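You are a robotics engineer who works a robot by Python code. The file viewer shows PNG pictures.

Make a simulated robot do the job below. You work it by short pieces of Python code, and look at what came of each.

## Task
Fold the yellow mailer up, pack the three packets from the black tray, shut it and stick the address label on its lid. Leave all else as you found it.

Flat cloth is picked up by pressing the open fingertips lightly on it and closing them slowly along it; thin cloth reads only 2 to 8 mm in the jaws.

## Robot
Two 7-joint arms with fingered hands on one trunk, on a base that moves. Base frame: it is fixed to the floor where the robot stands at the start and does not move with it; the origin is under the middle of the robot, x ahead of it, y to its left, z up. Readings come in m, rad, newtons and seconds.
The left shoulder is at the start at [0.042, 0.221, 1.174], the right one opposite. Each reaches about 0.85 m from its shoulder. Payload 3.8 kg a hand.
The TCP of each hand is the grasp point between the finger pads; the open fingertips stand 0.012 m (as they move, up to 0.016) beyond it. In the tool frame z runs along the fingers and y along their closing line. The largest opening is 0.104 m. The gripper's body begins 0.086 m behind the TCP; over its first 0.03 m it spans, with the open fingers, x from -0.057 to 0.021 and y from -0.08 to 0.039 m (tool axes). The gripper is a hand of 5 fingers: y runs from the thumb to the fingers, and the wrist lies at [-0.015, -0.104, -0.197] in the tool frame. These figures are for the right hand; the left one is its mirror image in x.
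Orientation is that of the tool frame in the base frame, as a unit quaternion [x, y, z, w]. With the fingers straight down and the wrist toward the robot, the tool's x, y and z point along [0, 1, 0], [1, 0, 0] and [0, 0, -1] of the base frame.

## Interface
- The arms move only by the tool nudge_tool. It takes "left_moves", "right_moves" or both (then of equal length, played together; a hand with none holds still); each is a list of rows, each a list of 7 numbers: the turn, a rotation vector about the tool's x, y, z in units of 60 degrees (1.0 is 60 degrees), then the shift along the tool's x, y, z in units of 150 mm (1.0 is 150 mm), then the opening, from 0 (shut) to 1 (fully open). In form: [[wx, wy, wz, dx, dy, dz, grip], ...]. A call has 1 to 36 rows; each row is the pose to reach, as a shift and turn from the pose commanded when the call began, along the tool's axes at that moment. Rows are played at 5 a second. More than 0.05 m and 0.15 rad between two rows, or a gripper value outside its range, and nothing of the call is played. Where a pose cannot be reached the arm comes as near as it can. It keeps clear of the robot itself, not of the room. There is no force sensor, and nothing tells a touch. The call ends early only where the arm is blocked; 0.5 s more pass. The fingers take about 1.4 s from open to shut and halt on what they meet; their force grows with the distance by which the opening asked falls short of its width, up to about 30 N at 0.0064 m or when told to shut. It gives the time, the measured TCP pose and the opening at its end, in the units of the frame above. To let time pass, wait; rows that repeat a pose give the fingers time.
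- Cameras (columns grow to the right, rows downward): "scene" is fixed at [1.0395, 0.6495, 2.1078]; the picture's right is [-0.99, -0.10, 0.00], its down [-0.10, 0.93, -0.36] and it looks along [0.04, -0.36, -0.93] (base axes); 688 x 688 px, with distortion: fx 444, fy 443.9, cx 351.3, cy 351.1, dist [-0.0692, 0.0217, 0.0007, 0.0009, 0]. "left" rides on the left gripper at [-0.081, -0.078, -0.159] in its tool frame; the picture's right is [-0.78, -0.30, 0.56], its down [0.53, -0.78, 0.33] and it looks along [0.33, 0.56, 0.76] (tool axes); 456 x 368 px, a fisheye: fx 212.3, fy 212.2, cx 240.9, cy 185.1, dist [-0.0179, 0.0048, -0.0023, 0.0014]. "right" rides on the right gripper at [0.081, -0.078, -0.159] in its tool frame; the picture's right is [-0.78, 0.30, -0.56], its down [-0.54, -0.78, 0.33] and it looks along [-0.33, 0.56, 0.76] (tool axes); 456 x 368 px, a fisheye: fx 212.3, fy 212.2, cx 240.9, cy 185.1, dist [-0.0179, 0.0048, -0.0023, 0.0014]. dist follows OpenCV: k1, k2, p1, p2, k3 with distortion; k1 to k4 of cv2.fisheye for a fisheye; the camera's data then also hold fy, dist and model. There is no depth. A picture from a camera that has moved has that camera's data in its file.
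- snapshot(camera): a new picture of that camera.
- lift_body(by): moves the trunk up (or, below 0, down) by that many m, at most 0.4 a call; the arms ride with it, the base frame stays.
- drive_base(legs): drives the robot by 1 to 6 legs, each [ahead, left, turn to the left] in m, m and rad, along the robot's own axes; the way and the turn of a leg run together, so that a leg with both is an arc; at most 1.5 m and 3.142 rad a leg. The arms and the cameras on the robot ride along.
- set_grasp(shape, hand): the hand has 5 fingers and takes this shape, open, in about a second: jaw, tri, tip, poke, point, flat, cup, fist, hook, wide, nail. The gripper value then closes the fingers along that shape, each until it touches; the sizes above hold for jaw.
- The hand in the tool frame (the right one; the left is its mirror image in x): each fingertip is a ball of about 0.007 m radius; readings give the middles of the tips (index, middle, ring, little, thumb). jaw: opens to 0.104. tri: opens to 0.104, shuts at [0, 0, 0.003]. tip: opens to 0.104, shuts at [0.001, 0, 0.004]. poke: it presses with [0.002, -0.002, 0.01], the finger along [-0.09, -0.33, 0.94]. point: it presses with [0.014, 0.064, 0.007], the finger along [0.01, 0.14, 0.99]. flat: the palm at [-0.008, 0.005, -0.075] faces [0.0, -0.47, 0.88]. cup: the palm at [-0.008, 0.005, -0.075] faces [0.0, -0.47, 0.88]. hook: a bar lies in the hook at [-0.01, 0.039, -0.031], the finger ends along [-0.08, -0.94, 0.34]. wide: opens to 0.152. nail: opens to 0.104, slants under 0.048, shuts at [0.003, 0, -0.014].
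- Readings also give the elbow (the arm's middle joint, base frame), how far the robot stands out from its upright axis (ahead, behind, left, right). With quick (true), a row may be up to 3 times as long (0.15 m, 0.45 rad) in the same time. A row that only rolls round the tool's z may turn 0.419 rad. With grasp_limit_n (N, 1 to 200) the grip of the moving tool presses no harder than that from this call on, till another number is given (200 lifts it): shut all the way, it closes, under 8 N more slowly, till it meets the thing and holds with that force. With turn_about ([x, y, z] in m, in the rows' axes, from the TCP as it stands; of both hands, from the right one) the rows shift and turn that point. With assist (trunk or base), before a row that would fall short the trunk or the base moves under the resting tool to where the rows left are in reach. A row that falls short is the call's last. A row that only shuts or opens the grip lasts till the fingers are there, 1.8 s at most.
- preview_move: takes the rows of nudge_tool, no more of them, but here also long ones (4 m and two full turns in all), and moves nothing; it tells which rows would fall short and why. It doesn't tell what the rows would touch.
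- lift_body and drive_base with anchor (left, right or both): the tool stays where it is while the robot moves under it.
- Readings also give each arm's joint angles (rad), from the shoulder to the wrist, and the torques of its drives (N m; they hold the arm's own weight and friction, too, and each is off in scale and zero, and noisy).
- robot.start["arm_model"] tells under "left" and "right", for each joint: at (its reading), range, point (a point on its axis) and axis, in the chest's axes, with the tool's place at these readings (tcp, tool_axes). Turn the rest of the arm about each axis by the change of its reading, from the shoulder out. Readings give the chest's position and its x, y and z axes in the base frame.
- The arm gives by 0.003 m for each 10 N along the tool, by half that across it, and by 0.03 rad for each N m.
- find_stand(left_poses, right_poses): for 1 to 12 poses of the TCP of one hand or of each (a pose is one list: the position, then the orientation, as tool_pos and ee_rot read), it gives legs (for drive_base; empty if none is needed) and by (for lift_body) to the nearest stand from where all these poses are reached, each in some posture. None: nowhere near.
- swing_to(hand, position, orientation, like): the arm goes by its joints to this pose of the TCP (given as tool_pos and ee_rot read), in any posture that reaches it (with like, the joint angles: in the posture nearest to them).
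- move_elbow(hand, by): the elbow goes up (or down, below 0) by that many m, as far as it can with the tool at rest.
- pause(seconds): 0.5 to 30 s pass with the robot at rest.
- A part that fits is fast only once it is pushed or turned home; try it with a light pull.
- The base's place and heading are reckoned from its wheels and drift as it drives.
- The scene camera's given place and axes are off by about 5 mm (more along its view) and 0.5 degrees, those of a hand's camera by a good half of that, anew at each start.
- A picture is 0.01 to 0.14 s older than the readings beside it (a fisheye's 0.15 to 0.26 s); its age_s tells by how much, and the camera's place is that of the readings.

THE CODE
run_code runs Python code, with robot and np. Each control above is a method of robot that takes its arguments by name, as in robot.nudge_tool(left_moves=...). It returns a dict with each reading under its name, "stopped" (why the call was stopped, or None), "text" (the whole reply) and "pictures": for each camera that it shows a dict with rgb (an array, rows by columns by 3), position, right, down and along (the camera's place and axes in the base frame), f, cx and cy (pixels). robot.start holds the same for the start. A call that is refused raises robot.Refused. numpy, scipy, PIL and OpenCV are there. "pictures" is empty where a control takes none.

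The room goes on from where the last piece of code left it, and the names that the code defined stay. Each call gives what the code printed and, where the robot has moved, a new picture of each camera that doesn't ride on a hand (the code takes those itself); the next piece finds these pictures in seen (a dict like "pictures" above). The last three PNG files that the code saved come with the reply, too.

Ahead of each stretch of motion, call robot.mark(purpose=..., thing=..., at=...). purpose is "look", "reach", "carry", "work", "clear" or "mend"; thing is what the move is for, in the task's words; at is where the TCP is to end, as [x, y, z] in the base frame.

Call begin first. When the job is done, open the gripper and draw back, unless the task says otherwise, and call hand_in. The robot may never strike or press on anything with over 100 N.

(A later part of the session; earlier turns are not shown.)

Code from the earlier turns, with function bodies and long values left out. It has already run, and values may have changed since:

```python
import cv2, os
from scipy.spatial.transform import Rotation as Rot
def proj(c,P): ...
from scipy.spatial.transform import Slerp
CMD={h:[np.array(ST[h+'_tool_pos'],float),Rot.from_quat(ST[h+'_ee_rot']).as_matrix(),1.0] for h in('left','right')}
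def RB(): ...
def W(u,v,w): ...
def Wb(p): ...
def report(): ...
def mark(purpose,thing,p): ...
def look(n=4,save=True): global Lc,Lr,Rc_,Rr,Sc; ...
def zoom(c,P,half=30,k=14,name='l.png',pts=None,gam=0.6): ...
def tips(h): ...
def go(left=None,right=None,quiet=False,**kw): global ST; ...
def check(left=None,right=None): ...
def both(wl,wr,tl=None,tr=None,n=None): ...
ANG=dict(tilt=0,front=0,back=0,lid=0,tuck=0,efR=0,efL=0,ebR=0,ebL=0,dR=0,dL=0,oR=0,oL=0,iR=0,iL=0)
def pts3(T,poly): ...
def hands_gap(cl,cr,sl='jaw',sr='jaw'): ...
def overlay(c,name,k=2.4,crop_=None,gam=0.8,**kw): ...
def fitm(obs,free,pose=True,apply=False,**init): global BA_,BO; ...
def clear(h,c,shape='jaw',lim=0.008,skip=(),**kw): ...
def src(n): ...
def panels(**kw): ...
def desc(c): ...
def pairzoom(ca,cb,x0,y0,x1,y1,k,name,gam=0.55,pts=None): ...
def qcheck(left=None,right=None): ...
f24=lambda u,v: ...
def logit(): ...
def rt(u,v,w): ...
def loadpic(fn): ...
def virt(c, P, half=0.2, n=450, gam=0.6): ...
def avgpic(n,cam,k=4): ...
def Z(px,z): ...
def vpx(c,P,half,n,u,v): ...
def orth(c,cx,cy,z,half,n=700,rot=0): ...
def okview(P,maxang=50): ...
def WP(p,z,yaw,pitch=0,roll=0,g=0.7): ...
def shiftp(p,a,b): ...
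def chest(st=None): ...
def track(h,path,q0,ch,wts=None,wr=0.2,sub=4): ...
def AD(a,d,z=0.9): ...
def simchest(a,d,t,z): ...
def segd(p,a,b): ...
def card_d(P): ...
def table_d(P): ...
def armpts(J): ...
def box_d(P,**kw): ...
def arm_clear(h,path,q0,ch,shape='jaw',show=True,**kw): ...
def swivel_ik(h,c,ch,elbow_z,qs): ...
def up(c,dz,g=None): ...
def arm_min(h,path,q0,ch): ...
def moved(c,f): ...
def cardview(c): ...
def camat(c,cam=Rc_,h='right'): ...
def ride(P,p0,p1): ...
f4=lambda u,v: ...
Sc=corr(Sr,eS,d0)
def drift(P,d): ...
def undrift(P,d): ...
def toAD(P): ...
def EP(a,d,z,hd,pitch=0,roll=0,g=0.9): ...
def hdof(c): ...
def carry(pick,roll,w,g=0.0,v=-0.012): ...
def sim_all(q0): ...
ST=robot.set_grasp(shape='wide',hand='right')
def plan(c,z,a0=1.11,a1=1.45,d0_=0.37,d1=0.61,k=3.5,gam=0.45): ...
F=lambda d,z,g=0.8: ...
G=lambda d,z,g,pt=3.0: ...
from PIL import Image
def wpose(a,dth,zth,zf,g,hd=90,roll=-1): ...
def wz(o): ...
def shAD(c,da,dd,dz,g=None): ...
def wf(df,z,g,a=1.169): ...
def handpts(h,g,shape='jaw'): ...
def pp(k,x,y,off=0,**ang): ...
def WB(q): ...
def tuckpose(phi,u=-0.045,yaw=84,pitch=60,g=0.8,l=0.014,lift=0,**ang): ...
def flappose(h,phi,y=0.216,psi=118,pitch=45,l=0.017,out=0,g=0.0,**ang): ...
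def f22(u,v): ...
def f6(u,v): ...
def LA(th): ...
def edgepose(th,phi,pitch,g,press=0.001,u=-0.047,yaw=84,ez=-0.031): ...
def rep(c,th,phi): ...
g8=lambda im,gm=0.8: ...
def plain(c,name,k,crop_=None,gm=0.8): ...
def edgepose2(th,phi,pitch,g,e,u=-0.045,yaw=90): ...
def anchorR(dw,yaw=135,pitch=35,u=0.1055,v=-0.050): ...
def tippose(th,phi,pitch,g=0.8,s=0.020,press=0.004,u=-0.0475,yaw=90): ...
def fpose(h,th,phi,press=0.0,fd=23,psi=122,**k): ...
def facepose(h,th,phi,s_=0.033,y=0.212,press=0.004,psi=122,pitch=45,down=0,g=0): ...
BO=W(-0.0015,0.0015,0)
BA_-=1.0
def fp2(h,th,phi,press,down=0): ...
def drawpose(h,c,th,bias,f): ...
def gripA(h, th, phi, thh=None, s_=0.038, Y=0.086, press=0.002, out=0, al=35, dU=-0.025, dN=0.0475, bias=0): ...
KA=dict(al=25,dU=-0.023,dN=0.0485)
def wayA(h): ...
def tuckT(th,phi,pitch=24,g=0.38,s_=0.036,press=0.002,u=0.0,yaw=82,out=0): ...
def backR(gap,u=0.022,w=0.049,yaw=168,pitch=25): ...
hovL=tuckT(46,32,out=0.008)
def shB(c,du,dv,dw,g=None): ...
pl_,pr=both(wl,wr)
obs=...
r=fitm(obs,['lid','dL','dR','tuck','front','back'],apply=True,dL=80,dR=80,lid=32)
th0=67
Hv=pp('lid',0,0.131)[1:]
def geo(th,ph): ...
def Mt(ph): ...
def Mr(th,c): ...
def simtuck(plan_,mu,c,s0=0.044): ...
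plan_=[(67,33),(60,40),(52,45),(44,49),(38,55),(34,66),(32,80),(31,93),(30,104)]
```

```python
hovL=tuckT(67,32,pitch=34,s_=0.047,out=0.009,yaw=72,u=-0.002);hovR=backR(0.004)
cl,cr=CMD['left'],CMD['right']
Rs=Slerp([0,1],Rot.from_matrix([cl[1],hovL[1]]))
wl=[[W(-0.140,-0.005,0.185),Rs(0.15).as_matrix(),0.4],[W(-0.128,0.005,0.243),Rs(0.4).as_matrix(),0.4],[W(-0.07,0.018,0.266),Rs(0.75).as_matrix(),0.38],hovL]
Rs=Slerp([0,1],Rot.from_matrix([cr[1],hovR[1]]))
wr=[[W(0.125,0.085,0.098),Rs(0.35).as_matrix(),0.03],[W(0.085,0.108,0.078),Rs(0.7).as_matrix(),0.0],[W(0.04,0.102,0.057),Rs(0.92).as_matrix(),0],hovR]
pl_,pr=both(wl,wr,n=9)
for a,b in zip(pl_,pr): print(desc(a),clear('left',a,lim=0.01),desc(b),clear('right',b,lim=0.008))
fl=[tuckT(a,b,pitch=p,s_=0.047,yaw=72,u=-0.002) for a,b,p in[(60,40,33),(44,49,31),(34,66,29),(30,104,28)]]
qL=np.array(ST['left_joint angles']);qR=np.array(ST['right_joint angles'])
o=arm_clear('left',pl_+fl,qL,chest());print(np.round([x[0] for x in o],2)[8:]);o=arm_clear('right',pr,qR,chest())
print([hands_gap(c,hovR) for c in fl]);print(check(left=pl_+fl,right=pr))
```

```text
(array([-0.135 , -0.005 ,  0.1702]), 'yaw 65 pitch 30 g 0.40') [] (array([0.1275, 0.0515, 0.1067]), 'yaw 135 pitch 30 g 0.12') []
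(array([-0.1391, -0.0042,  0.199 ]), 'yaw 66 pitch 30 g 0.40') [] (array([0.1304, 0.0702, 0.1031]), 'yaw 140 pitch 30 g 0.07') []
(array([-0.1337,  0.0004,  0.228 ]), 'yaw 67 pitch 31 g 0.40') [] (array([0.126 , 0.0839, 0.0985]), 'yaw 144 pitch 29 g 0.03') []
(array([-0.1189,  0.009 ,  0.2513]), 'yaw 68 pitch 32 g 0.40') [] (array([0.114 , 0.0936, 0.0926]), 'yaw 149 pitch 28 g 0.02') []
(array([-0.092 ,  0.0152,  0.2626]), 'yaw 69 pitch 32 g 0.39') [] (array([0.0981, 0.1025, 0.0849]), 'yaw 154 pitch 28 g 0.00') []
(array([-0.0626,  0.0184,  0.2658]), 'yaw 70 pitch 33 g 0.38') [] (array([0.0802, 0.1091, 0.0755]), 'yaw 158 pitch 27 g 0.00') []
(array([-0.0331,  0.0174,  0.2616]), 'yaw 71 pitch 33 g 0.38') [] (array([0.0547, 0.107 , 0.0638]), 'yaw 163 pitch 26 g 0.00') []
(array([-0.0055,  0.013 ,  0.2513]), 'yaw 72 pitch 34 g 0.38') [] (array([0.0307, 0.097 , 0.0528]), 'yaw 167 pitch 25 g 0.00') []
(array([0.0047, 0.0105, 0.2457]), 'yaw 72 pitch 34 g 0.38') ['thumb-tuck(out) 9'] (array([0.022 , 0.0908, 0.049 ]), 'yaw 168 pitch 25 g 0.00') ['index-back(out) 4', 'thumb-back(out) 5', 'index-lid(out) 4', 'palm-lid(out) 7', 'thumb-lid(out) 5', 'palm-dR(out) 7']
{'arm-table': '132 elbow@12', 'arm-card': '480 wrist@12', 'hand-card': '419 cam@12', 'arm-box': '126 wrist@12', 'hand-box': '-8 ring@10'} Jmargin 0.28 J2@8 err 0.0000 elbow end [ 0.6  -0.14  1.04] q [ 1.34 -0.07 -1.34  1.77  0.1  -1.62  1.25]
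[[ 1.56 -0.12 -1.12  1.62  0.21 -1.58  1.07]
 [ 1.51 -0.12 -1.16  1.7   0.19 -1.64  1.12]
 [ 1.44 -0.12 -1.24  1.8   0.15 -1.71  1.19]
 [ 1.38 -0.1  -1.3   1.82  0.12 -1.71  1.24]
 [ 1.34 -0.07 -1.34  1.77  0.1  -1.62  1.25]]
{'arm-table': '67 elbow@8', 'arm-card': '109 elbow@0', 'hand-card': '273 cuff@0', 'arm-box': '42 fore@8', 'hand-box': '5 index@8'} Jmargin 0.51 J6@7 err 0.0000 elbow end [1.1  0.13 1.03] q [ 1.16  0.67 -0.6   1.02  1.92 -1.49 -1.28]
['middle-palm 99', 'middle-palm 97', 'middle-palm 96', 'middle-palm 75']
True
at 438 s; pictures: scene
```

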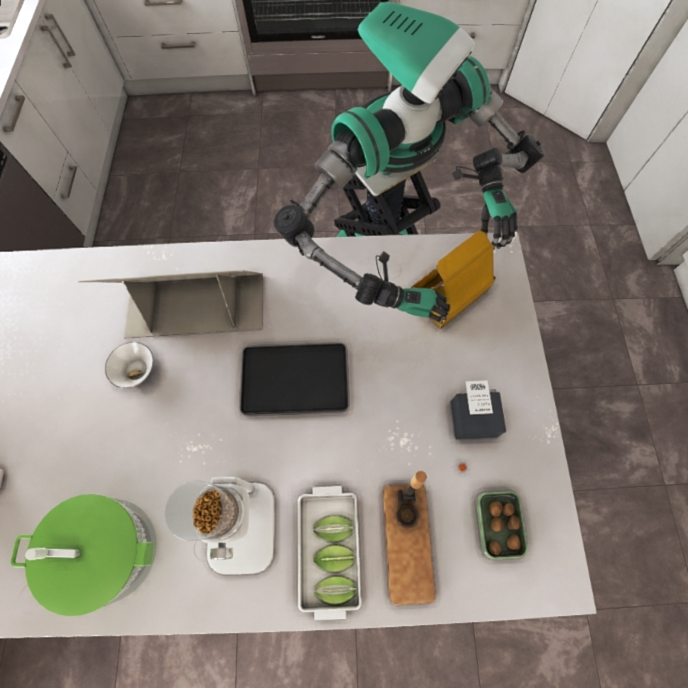

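```python
hovR=backR(0.006);wr[-1]=hovR
pl_,pr=both(wl,wr,n=9)
mark('reach','mailer tuck flap',hovL[0])
go(left=pl_,right=pr)
look(3,False)
overlay(Rc_,'r.png',2.2)
overlay(Lc,'l.png',2.2)
overlay(Sc,'a.png',6,(380,200,560,340))
print(Wb(tips('left')));print(Wb(tips('right')))
```

```text
t 440.7
left box [0.0053 0.0089 0.2461] err [ 0.0006 -0.0015  0.0004] rot [-0.0025  0.003  -0.0038] w 0.0384 q [1.665, -0.079, -1.199, 1.623, 0.321, -1.562, 1.164] tq [13.31, 0.45, 7.7, 1.36, -1.03, 0.39, 0.03]
right box [0.0223 0.0932 0.0499] err [0.0003 0.0004 0.0009] rot [ 0.0008  0.0012 -0.003 ] w 0.0001 q [1.155, 0.658, -0.581, 1.025, 1.904, -1.494, -1.267] tq [18.31, 2.87, 5.35, 3.87, 0.96, 0.26, -0.01]
[[ 0.019   0.0306  0.2579]
 [ 0.0029  0.0352  0.2569]
 [-0.0137  0.0393  0.2615]
 [-0.0299  0.0398  0.2728]
 [-0.0001 -0.0115  0.2274]]
[[0.0159 0.089  0.0484]
 [0.0234 0.1042 0.0478]
 [0.0252 0.1213 0.0519]
 [0.0306 0.1358 0.0633]
 [0.0262 0.0928 0.0461]]
at 441 s; pictures: scene, r.png, l.png, a.png
```

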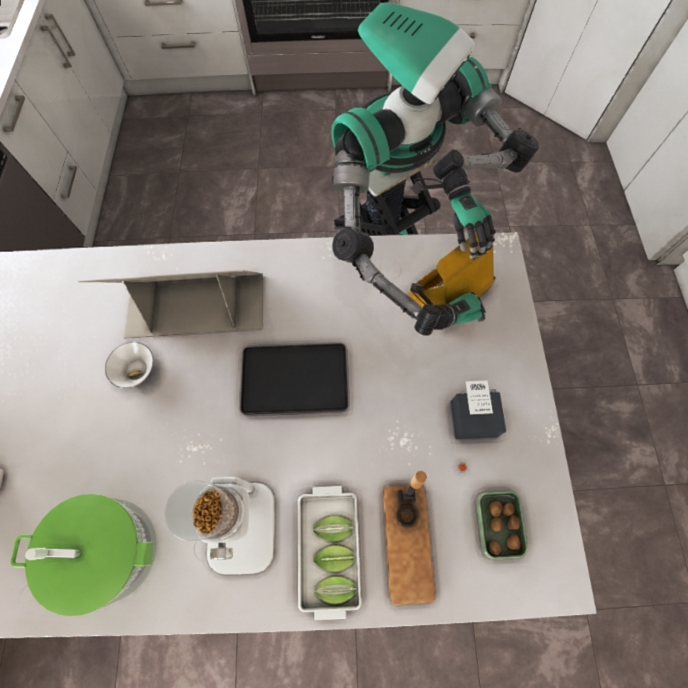

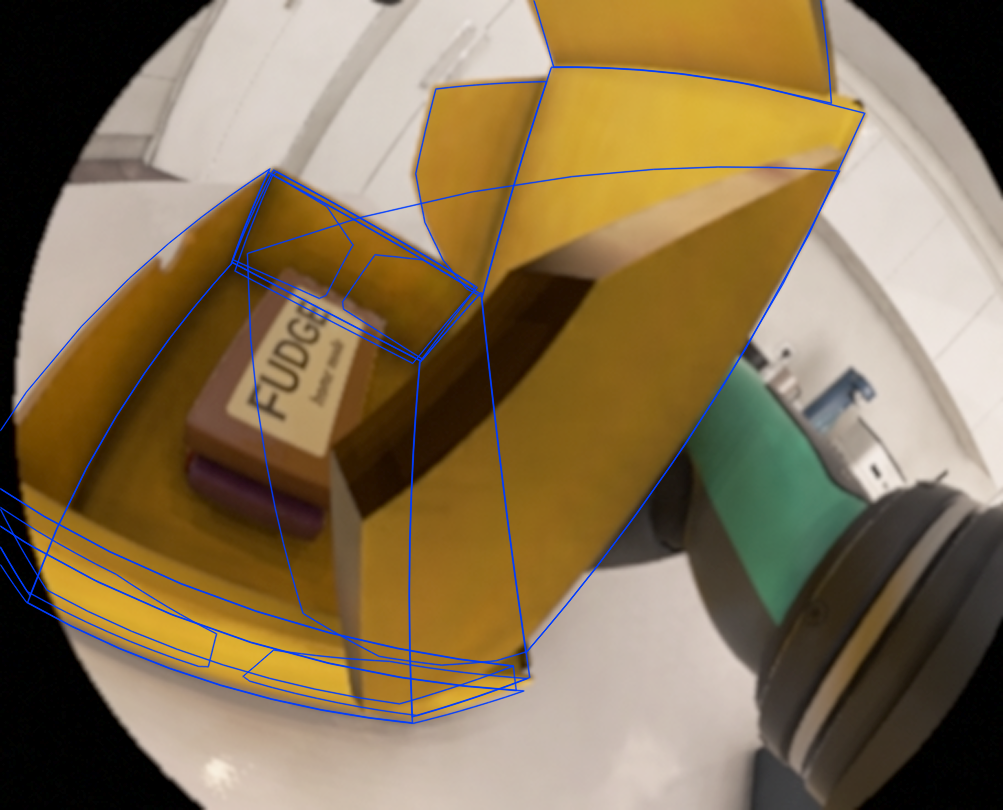

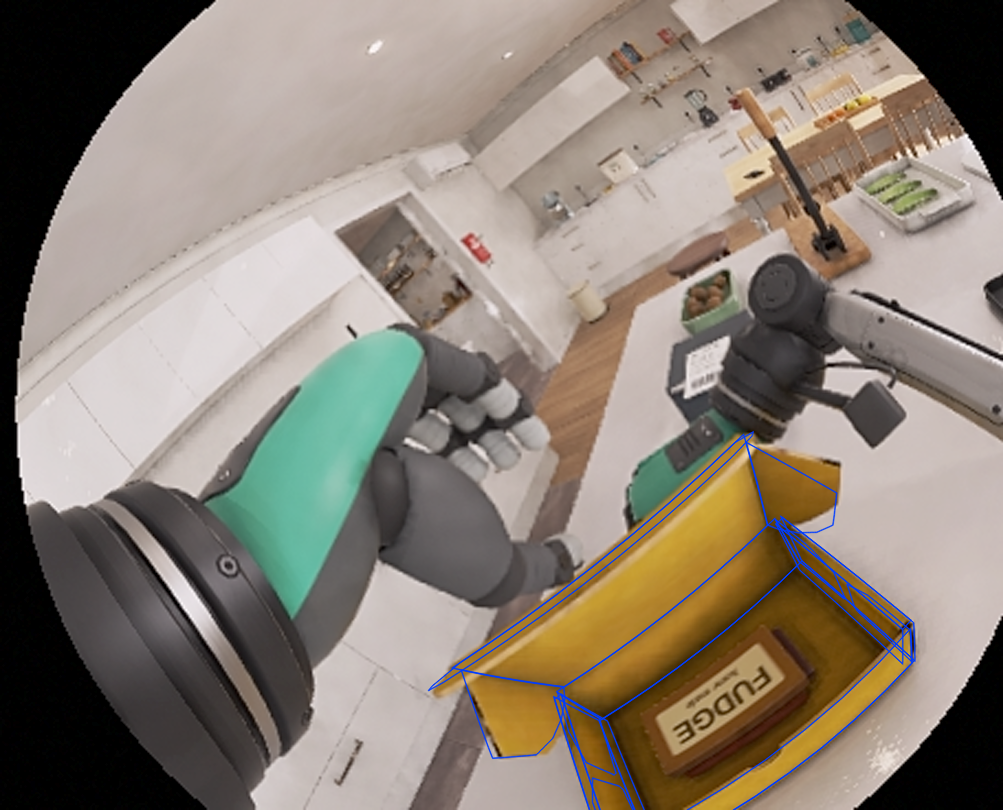

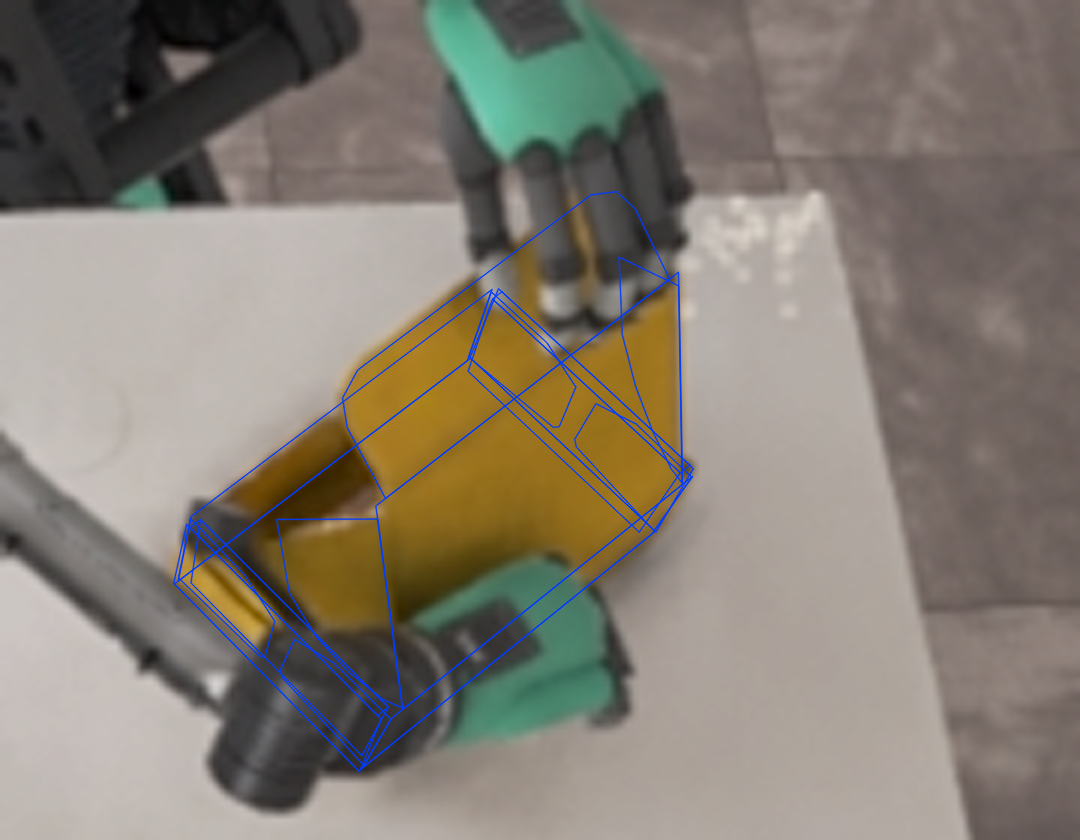

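```python
obs=[(Lc,'dR',(0.151,0.24),f22(840,463)),(Lc,'dR',(0.151,0.192),f22(838,490)),(Lc,'dL',(-0.151,0.24),f22(495,757)),(Lc,'tuck',(-0.087,0.314),f22(434,692)),(Lc,'front',(0.1055,-0.133),f22(914,622)),
(Rc_,'dL',(-0.151,0.24),f22(433,86)),(Rc_,'dL',(-0.151,0.192),f22(413,172)),(Rc_,'lid',(0.098,0.265),f22(862,103)),(Rc_,'lid',(-0.098,0.265),f22(553,66)),(Rc_,'front',(-0.1055,-0.133),f22(272,168)),(Rc_,'base',(0.108,0.068),f22(412,722)),(Rc_,'dR',(0.151,0.24),f22(332,447)),
(Sc,'tuck',(0.087,0.314),f6(343,385)),(Sc,'base',(0.108,-0.069),f6(172,570))]
r=fitm(obs,['lid','dL','dR','tuck'],apply=True,dR=56);ANG.update(r);th0=180-ANG['back']-ANG['lid'];print(th0,toAD(BO),BA_)
sL=gripA('left',68,66,66,out=0.009,**KA);sR=gripA('right',68,55,66,out=0.009,**KA)
cl,cr=CMD['left'],CMD['right']
Rs=Slerp([0,1],Rot.from_matrix([cl[1],sL[1]]))
wl=[[W(-0.06,0.018,0.258),Rs(0.25).as_matrix(),0.38],[W(-0.128,0.03,0.225),Rs(0.6).as_matrix(),0.38],[W(-0.135,0.036,0.17),Rs(0.9).as_matrix(),sL[2]],sL]
Rs=Slerp([0,1],Rot.from_matrix([cr[1],sR[1]]))
wr=[[W(0.06,0.108,0.066),Rs(0.12).as_matrix(),0.0],[W(0.125,0.098,0.10),Rs(0.45).as_matrix(),0.05],[W(0.145,0.06,0.13),Rs(0.82).as_matrix(),sR[2]],sR]
pl_,pr=both(wl,wr,n=10)
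for a,b in zip(pl_,pr): print(desc(a),clear('left',a,lim=0.01),desc(b),clear('right',b,lim=0.012))
qL=np.array(ST['left_joint angles']);qR=np.array(ST['right_joint angles'])
fut=[(68,97,66),(54,100,60),(37,96,54)]
fl=[gripA('left',*x,**KA) for x in fut];fr=[gripA('right',*x,**KA) for x in fut]
o=arm_clear('left',pl_+fl,qL,chest());o=arm_clear('right',pr+fr,qR,chest());print(np.round([x[0] for x in o],2)[7:])
print(check(left=pl_+fl,right=pr+fr))
```

```text
du,dv mm, turn [-1.  -1.2 -0.2] {'lid': np.float64(25.3), 'dL': np.float64(77.4), 'dR': np.float64(52.0), 'tuck': np.float64(35.4)} res [1.5 3.9 0.2 2.4 4.7 0.8 0.2 2.4 0.4 1.5 2.  0.1 1.8 1.7]
67.7134875484522 [0.7995 0.2231 0.9   ] 44.29792874732606
(array([-0.0076,  0.0126,  0.2509]), 'yaw 72 pitch 33 g 0.38') [] (array([0.0392, 0.1016, 0.0562]), 'yaw 166 pitch 25 g 0.00') ['cam-dR(out) 9']
(array([-0.0328,  0.0148,  0.2565]), 'yaw 71 pitch 32 g 0.38') [] (array([0.068 , 0.1087, 0.0701]), 'yaw 160 pitch 25 g 0.00') []
(array([-0.0586,  0.0178,  0.258 ]), 'yaw 70 pitch 31 g 0.38') [] (array([0.0942, 0.1082, 0.0824]), 'yaw 154 pitch 25 g 0.01') []
(array([-0.084 ,  0.0212,  0.2539]), 'yaw 69 pitch 29 g 0.38') [] (array([0.1166, 0.1032, 0.0938]), 'yaw 149 pitch 25 g 0.03') []
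(array([-0.1078,  0.0247,  0.2439]), 'yaw 68 pitch 28 g 0.38') [] (array([0.1295, 0.0932, 0.1042]), 'yaw 143 pitch 25 g 0.07') []
(array([-0.1269,  0.0293,  0.2274]), 'yaw 67 pitch 26 g 0.38') [] (array([0.1389, 0.0804, 0.1135]), 'yaw 137 pitch 24 g 0.15') []
(array([-0.1325,  0.0338,  0.2026]), 'yaw 65 pitch 24 g 0.38') [] (array([0.1447, 0.0678, 0.1223]), 'yaw 131 pitch 23 g 0.23') []
(array([-0.1349,  0.0359,  0.1768]), 'yaw 64 pitch 22 g 0.38') [] (array([0.1443, 0.0584, 0.1318]), 'yaw 125 pitch 22 g 0.26') []
(array([-0.1278,  0.0344,  0.1526]), 'yaw 64 pitch 21 g 0.38') [] (array([0.1334, 0.0439, 0.142 ]), 'yaw 119 pitch 21 g 0.26') []
(array([-0.1216,  0.0327,  0.1444]), 'yaw 63 pitch 21 g 0.38') [] (array([0.1272, 0.0372, 0.1462]), 'yaw 117 pitch 21 g 0.26') ['thumb-dR(out) 5']
{'arm-table': '151 wrist@12', 'arm-card': '538 wrist@0', 'hand-card': '477 cam@0', 'arm-box': '103 wrist@10', 'hand-box': '-8 middle@12'} Jmargin 0.37 J2@0 err 0.0000 elbow end [ 0.5  -0.25  1.  ] q [ 1.16  0.43 -1.15  2.09  0.23 -1.2   1.15]
{'arm-table': '72 elbow@0', 'arm-card': '110 elbow@8', 'hand-card': '266 cuff@12', 'arm-box': '40 fore@0', 'hand-box': '-9 middle@12'} Jmargin 0.36 J5@12 err 0.0000 elbow end [1.32 0.03 1.17] q [ 0.68  1.72 -0.68  2.04  2.5  -0.3  -0.76]
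[[ 0.91  1.17 -0.41  1.51  1.91 -1.1  -0.48]
 [ 0.84  1.27 -0.4   1.66  1.89 -0.99 -0.28]
 [ 0.82  1.32 -0.4   1.72  1.87 -0.94 -0.19]
 [ 0.79  1.36 -0.41  1.85  1.82 -0.87 -0.08]
 [ 0.56  1.59 -0.38  1.97  2.07 -0.54 -0.28]
 [ 0.68  1.72 -0.68  2.04  2.5  -0.3  -0.76]]
True
at 441 s; pictures: scene
```

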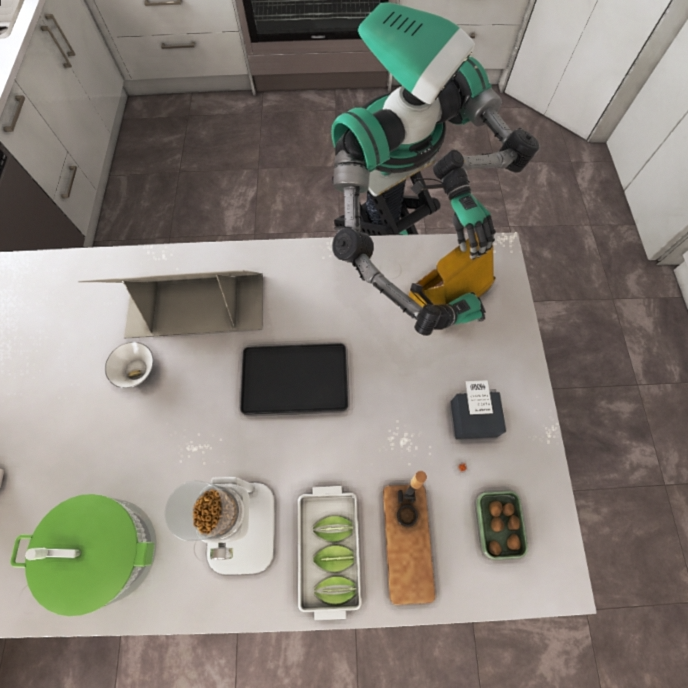

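```python
sL=gripA('left',68,60,66,out=0.009,**KA);wl[-1]=sL;wl[-2][0]=W(-0.139,0.038,0.172)
pl_,pr=both(wl,wr,n=10)
mark('mend','mailer dust flaps',sR[0])
go(left=pl_,right=pr)
look(3,False)
overlay(Rc_,'r.png',2.2)
overlay(Lc,'l.png',2.2)
overlay(Sc,'a.png',6,(380,200,560,340))
print(np.round(ST['left_fingertips'],4),np.round(ST['right_fingertips'],4))
```

```text
t 443.3
left box [-0.1266  0.0338  0.1457] err [-0.0019 -0.0012  0.0004] rot [ 0.0026 -0.0007 -0.0039] w 0.0384 q [1.335, 0.482, -1.033, 1.955, 0.686, -1.213, 1.037] tq [13.6, -0.21, 7.98, 2.65, -0.62, 0.65, -0.04]
right box [0.1261 0.037  0.1455] err [-0.0011 -0.0002 -0.0007] rot [ 0.0006  0.004  -0.0048] w 0.0375 q [0.85, 1.342, -0.443, 1.726, 1.888, -0.923, -0.192] tq [10.84, 7.79, 8.31, 1.15, 0.48, 1.0, -0.09]
[[-0.0062  0.0272  0.004 ]
 [ 0.0105  0.0261  0.0045]
 [ 0.0276  0.0276  0.    ]
 [ 0.0431  0.03   -0.0119]
 [-0.0013 -0.0279  0.0038]] [[ 0.0065  0.0261  0.004 ]
 [-0.0106  0.0276  0.0037]
 [-0.0287  0.0272  0.0004]
 [-0.0418  0.0302 -0.0122]
 [ 0.0002 -0.0269  0.0027]]
at 443 s; pictures: scene, r.png, l.png, a.png
```

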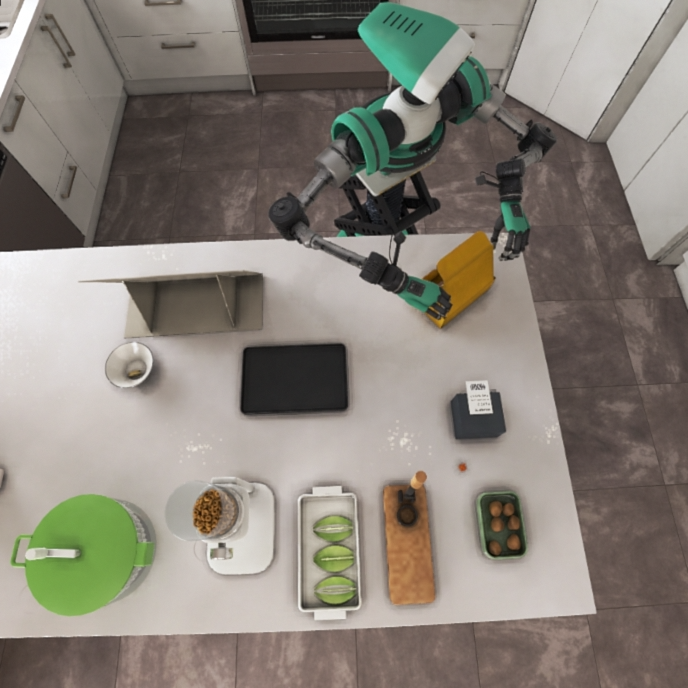

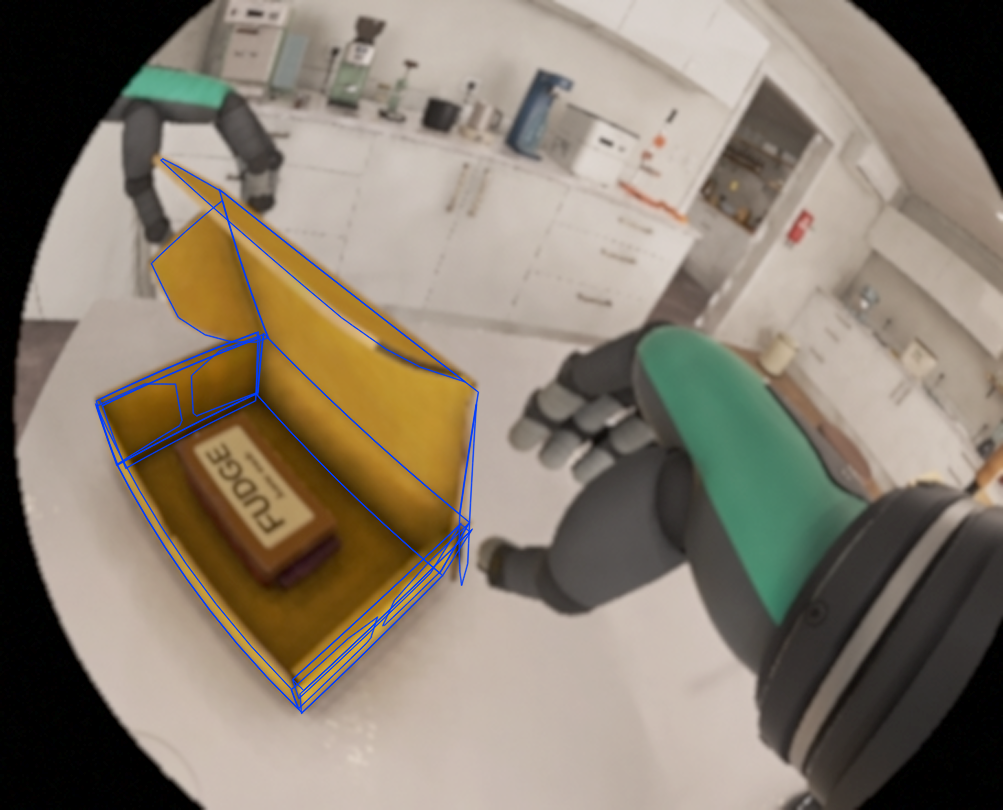

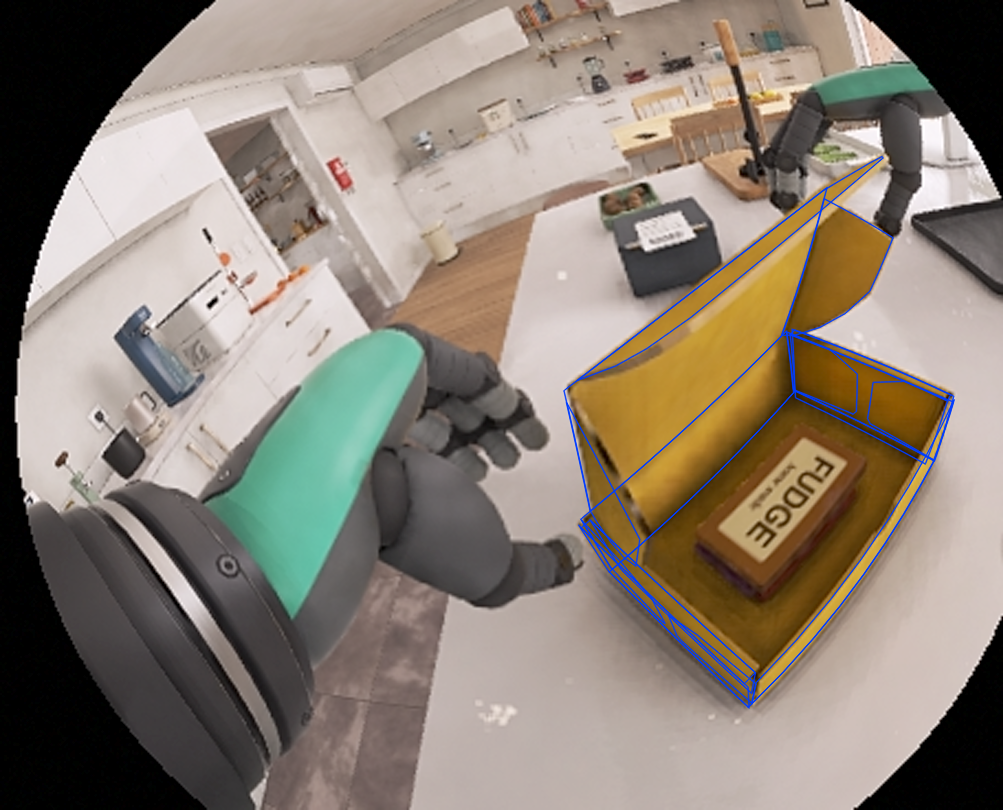

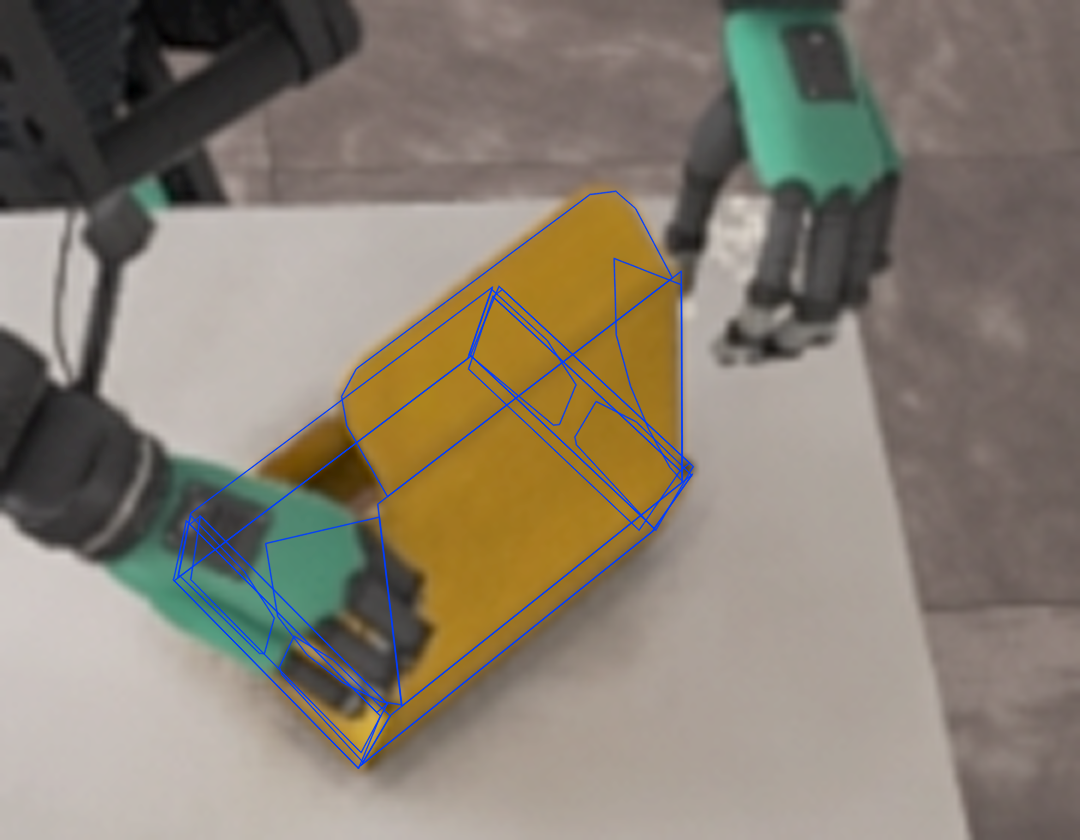

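```python
sl=[(68,68,66,0.003),(68.5,80,66,0),(69,87,66,0),(69,95,66,0),(68,100,66,0)]
sr=[(68,56,66,0.003),(68.5,67,66,0),(69,80,66,0),(69,93,66,0),(68,101,66,0)]
dn=[(64,100,65),(57,100,62),(50,99,60),(44,98,58),(39,97,56),(36,96,55)]
pl_=[gripA('left',a,b,c,out=d,**KA) for a,b,c,d in sl]+[gripA('left',a,b,c,bias=0.001,**KA) for a,b,c in dn]
pr=[gripA('right',a,b,c,out=d,**KA) for a,b,c,d in sr]+[gripA('right',a,b+1,c,bias=0.001,**KA) for a,b,c in dn]
print(check(left=pl_,right=pr))
mark('work','mailer lid',pr[-1][0])
go(left=pl_,right=pr)
look(3,False)
ANG.update(dL=93,dR=93,lid=LA(38),tuck=33)
overlay(Rc_,'r.png',2.2)
overlay(Lc,'l.png',2.2)
overlay(Sc,'a.png',6,(380,200,560,340))
```

```text
True
t 446.0
left box [-0.0934 -0.0011  0.1004] err [ 0.0003 -0.0012  0.0009] rot [-0.0005 -0.0063 -0.0012] w 0.0396 q [1.216, 0.454, -1.197, 2.087, 0.258, -1.178, 1.201] tq [11.74, -1.15, 6.29, 3.2, -0.55, 0.84, 0.06]
right box [0.0937 0.0017 0.0997] err [0.0006 0.0017 0.0003] rot [-0.0005  0.0001 -0.0001] w 0.0417 q [0.67, 1.698, -0.66, 2.025, 2.423, -0.321, -0.684] tq [7.2, 7.6, 7.71, -0.14, 0.24, 0.41, 0.06]
at 446 s; pictures: scene, r.png, l.png, a.png
```

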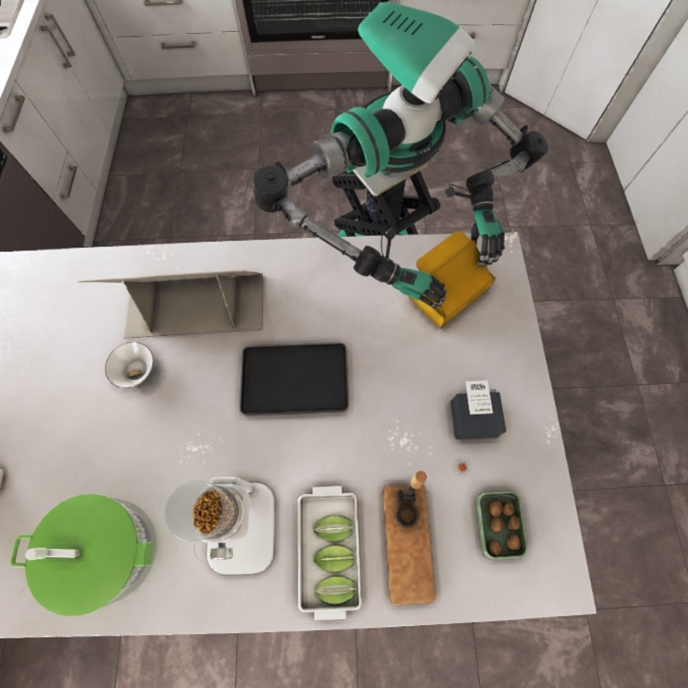

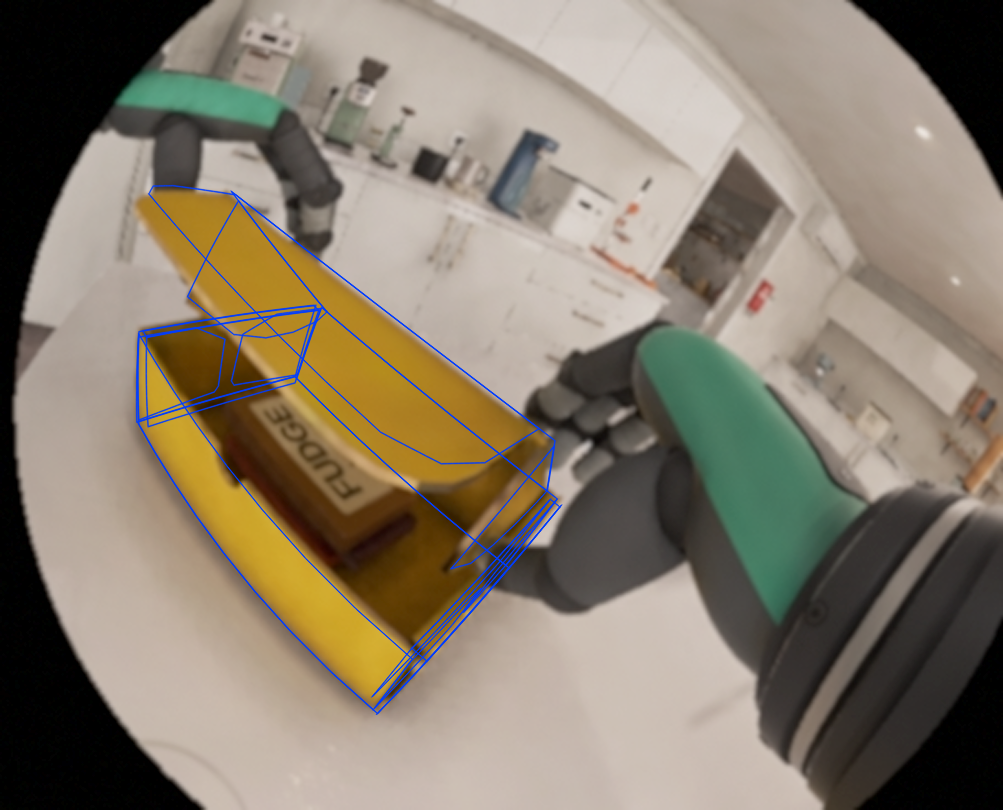

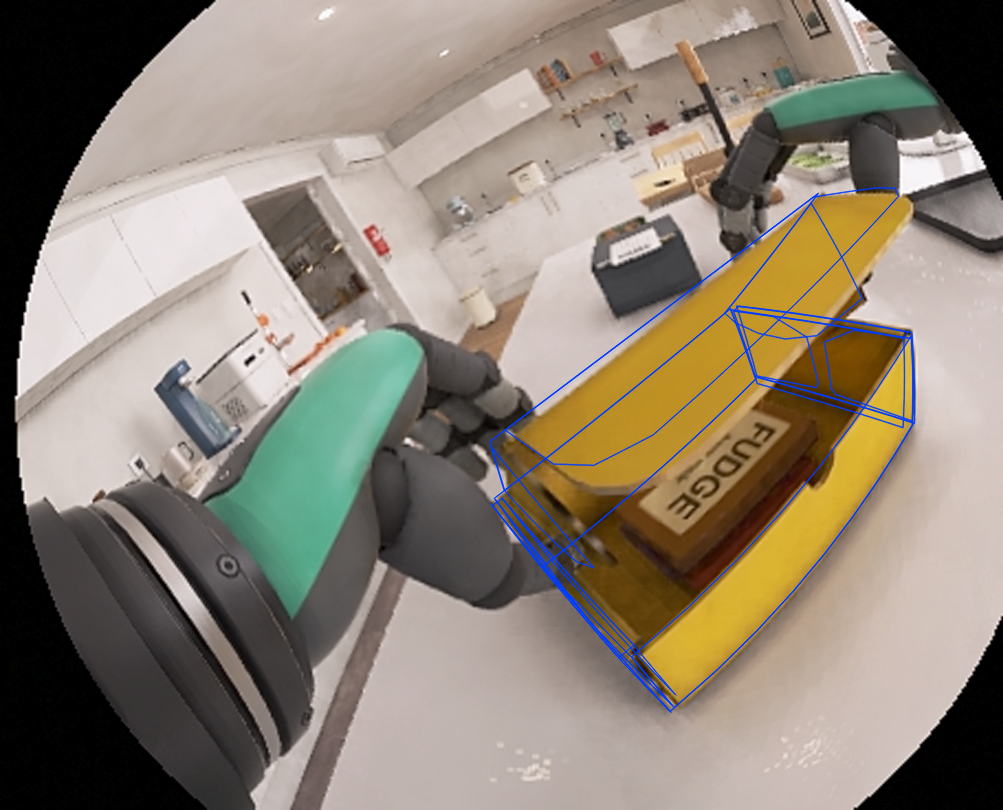

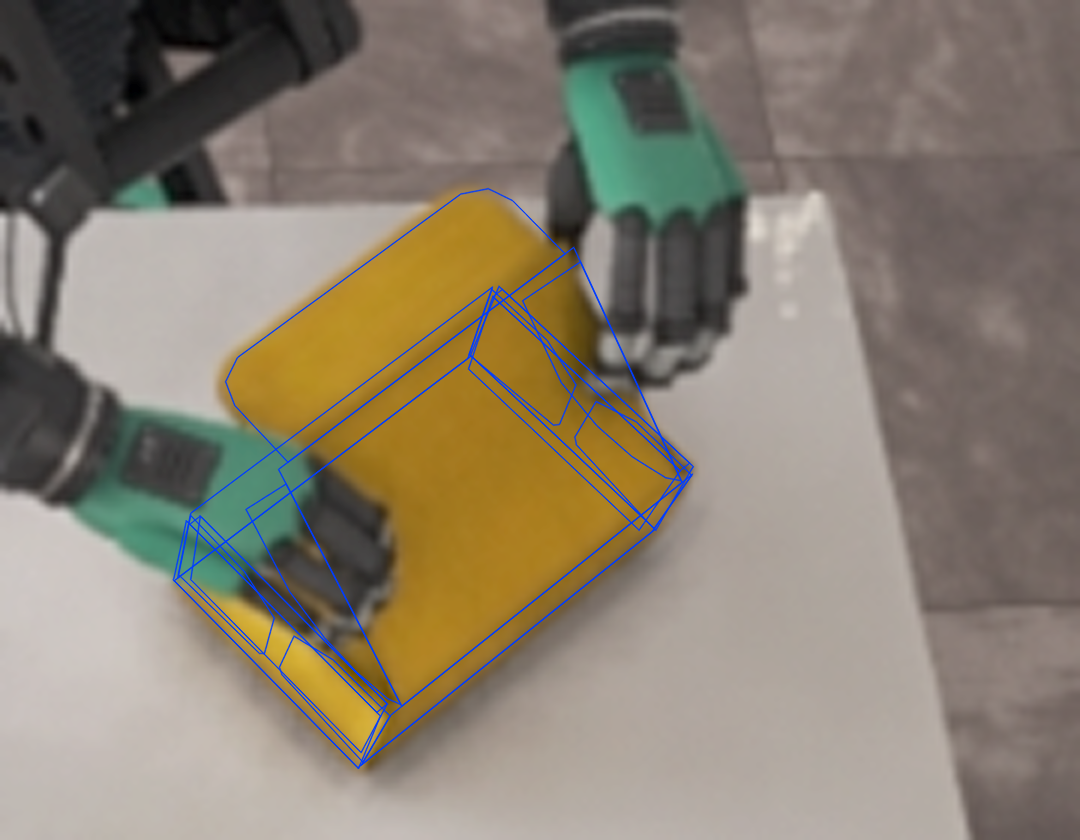

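```python
look(4,False)
print(f22,f6)
overlay(Lc,'l.png',2.2,None);overlay(Rc_,'r.png',2.2,None);overlay(Sc,'a.png',6,(380,200,560,340))
report()
```

```text
<function f22 at 0x7f164d98c680> <function f6 at 0x7f164d98fba0>
left box [-0.0934 -0.0011  0.1004] err [ 0.0003 -0.0012  0.0009] rot [-0.0005 -0.0063 -0.0012] w 0.0396 q [1.216, 0.454, -1.197, 2.087, 0.258, -1.178, 1.201] tq [11.74, -1.15, 6.29, 3.2, -0.55, 0.84, 0.06]
right box [0.0937 0.0017 0.0997] err [0.0006 0.0017 0.0003] rot [-0.0005  0.0001 -0.0001] w 0.0417 q [0.67, 1.698, -0.66, 2.025, 2.423, -0.321, -0.684] tq [7.2, 7.6, 7.71, -0.14, 0.24, 0.41, 0.06]
at 446 s; pictures: l.png, r.png, a.png
```

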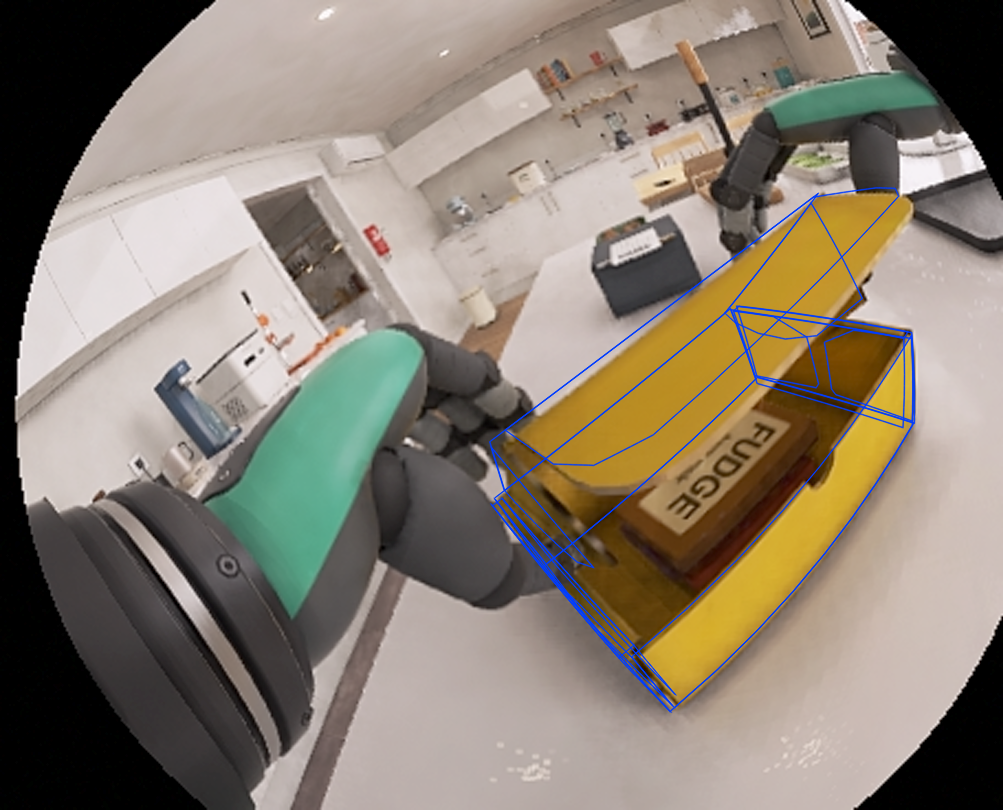

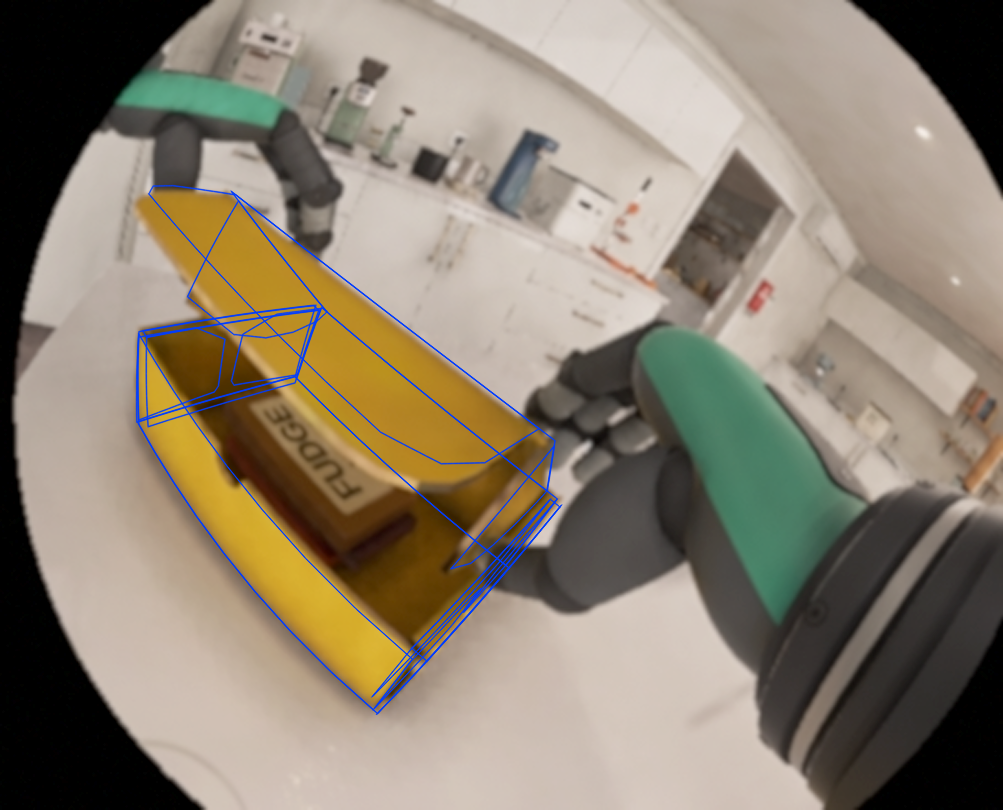

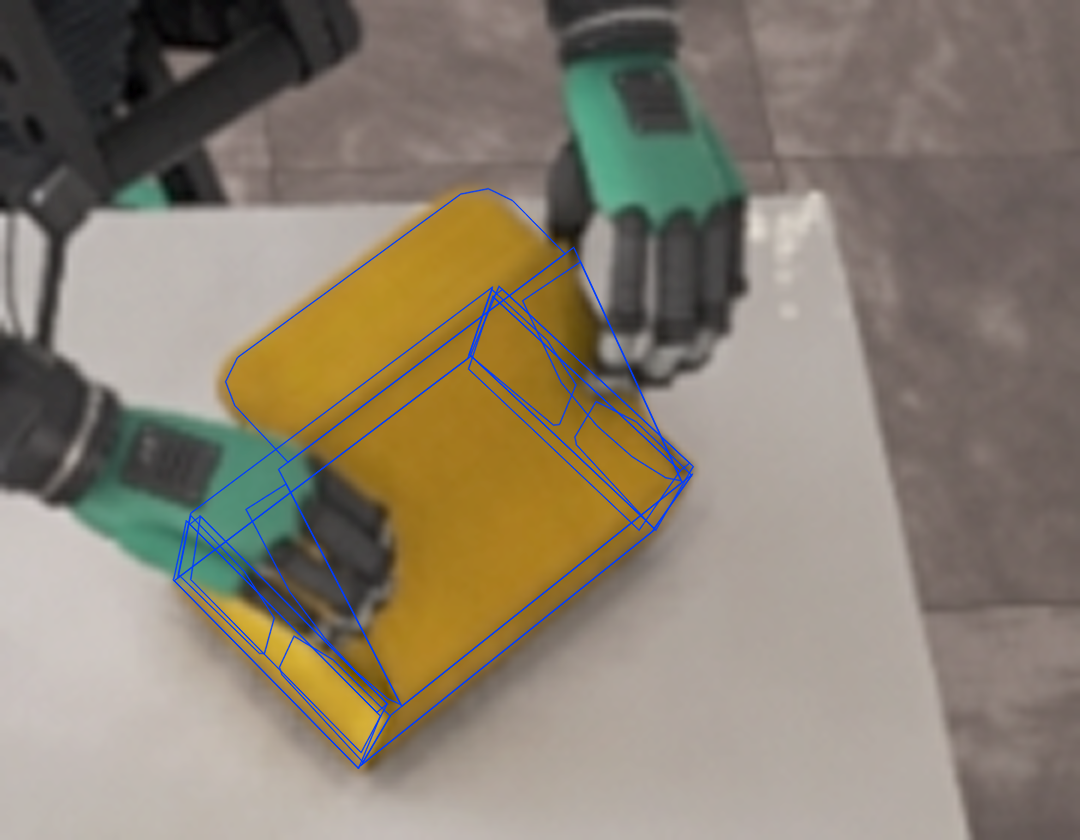

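```python
PN=panels()
for k in ['tuck','lid','dR','dL','front','back']: print(k,np.round(PN[k][1],4).tolist())
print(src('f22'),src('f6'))
def ov(c,name,k,crop_,names,variants,gam=0.8):
    x0,y0,x1,y1=crop_
    o=cv2.resize(c['rgb'][y0:y1,x0:x1],None,fx=k,fy=k,interpolation=cv2.INTER_CUBIC);o=(255*(o/255.)**gam).astype(np.uint8)
    cols=[(0,60,255),(255,0,0),(0,200,0),(255,0,255)]
    for kw,col in zip(variants,cols):
        P=panels(**kw)
        for n in names:
            T,poly=P[n];Q=pts3(T,poly);Q=np.concatenate([np.linspace(a,b,9)[:-1] for a,b in zip(Q,np.roll(Q,-1,0))]);Pw=BO+Q@RB().T
            uv=(proj(c,Pw)-[x0,y0]+.5)*k-.5
            cv2.polylines(o,[np.round(uv*8).astype(np.int32)],True,col,1,cv2.LINE_AA,3)
    Image.fromarray(o).save(name)
V=[dict(lid=LA(36),tuck=33),dict(lid=LA(34),tuck=33)]
ov(Lc,'l.png',4,(200,60,440,300),['tuck','lid'],V);ov(Rc_,'r.png',4,(40,60,280,300),['tuck','lid'],V);ov(Sc,'a.png',8,(400,215,510,330),['tuck','lid'],V)
```

```text
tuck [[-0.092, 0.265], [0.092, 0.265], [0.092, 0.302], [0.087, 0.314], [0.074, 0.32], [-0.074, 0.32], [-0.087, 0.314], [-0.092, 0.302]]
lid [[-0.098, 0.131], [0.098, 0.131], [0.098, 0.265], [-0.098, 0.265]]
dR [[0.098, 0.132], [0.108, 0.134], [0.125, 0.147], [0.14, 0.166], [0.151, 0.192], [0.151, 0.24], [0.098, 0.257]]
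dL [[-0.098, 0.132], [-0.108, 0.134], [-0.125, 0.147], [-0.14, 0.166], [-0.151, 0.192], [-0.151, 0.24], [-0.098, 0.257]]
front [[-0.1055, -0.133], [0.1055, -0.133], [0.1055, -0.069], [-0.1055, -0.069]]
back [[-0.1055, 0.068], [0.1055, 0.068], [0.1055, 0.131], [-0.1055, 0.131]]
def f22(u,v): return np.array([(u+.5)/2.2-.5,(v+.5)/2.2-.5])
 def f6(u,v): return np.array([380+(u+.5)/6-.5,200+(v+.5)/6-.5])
at 446 s; pictures: l.png, r.png, a.png
```

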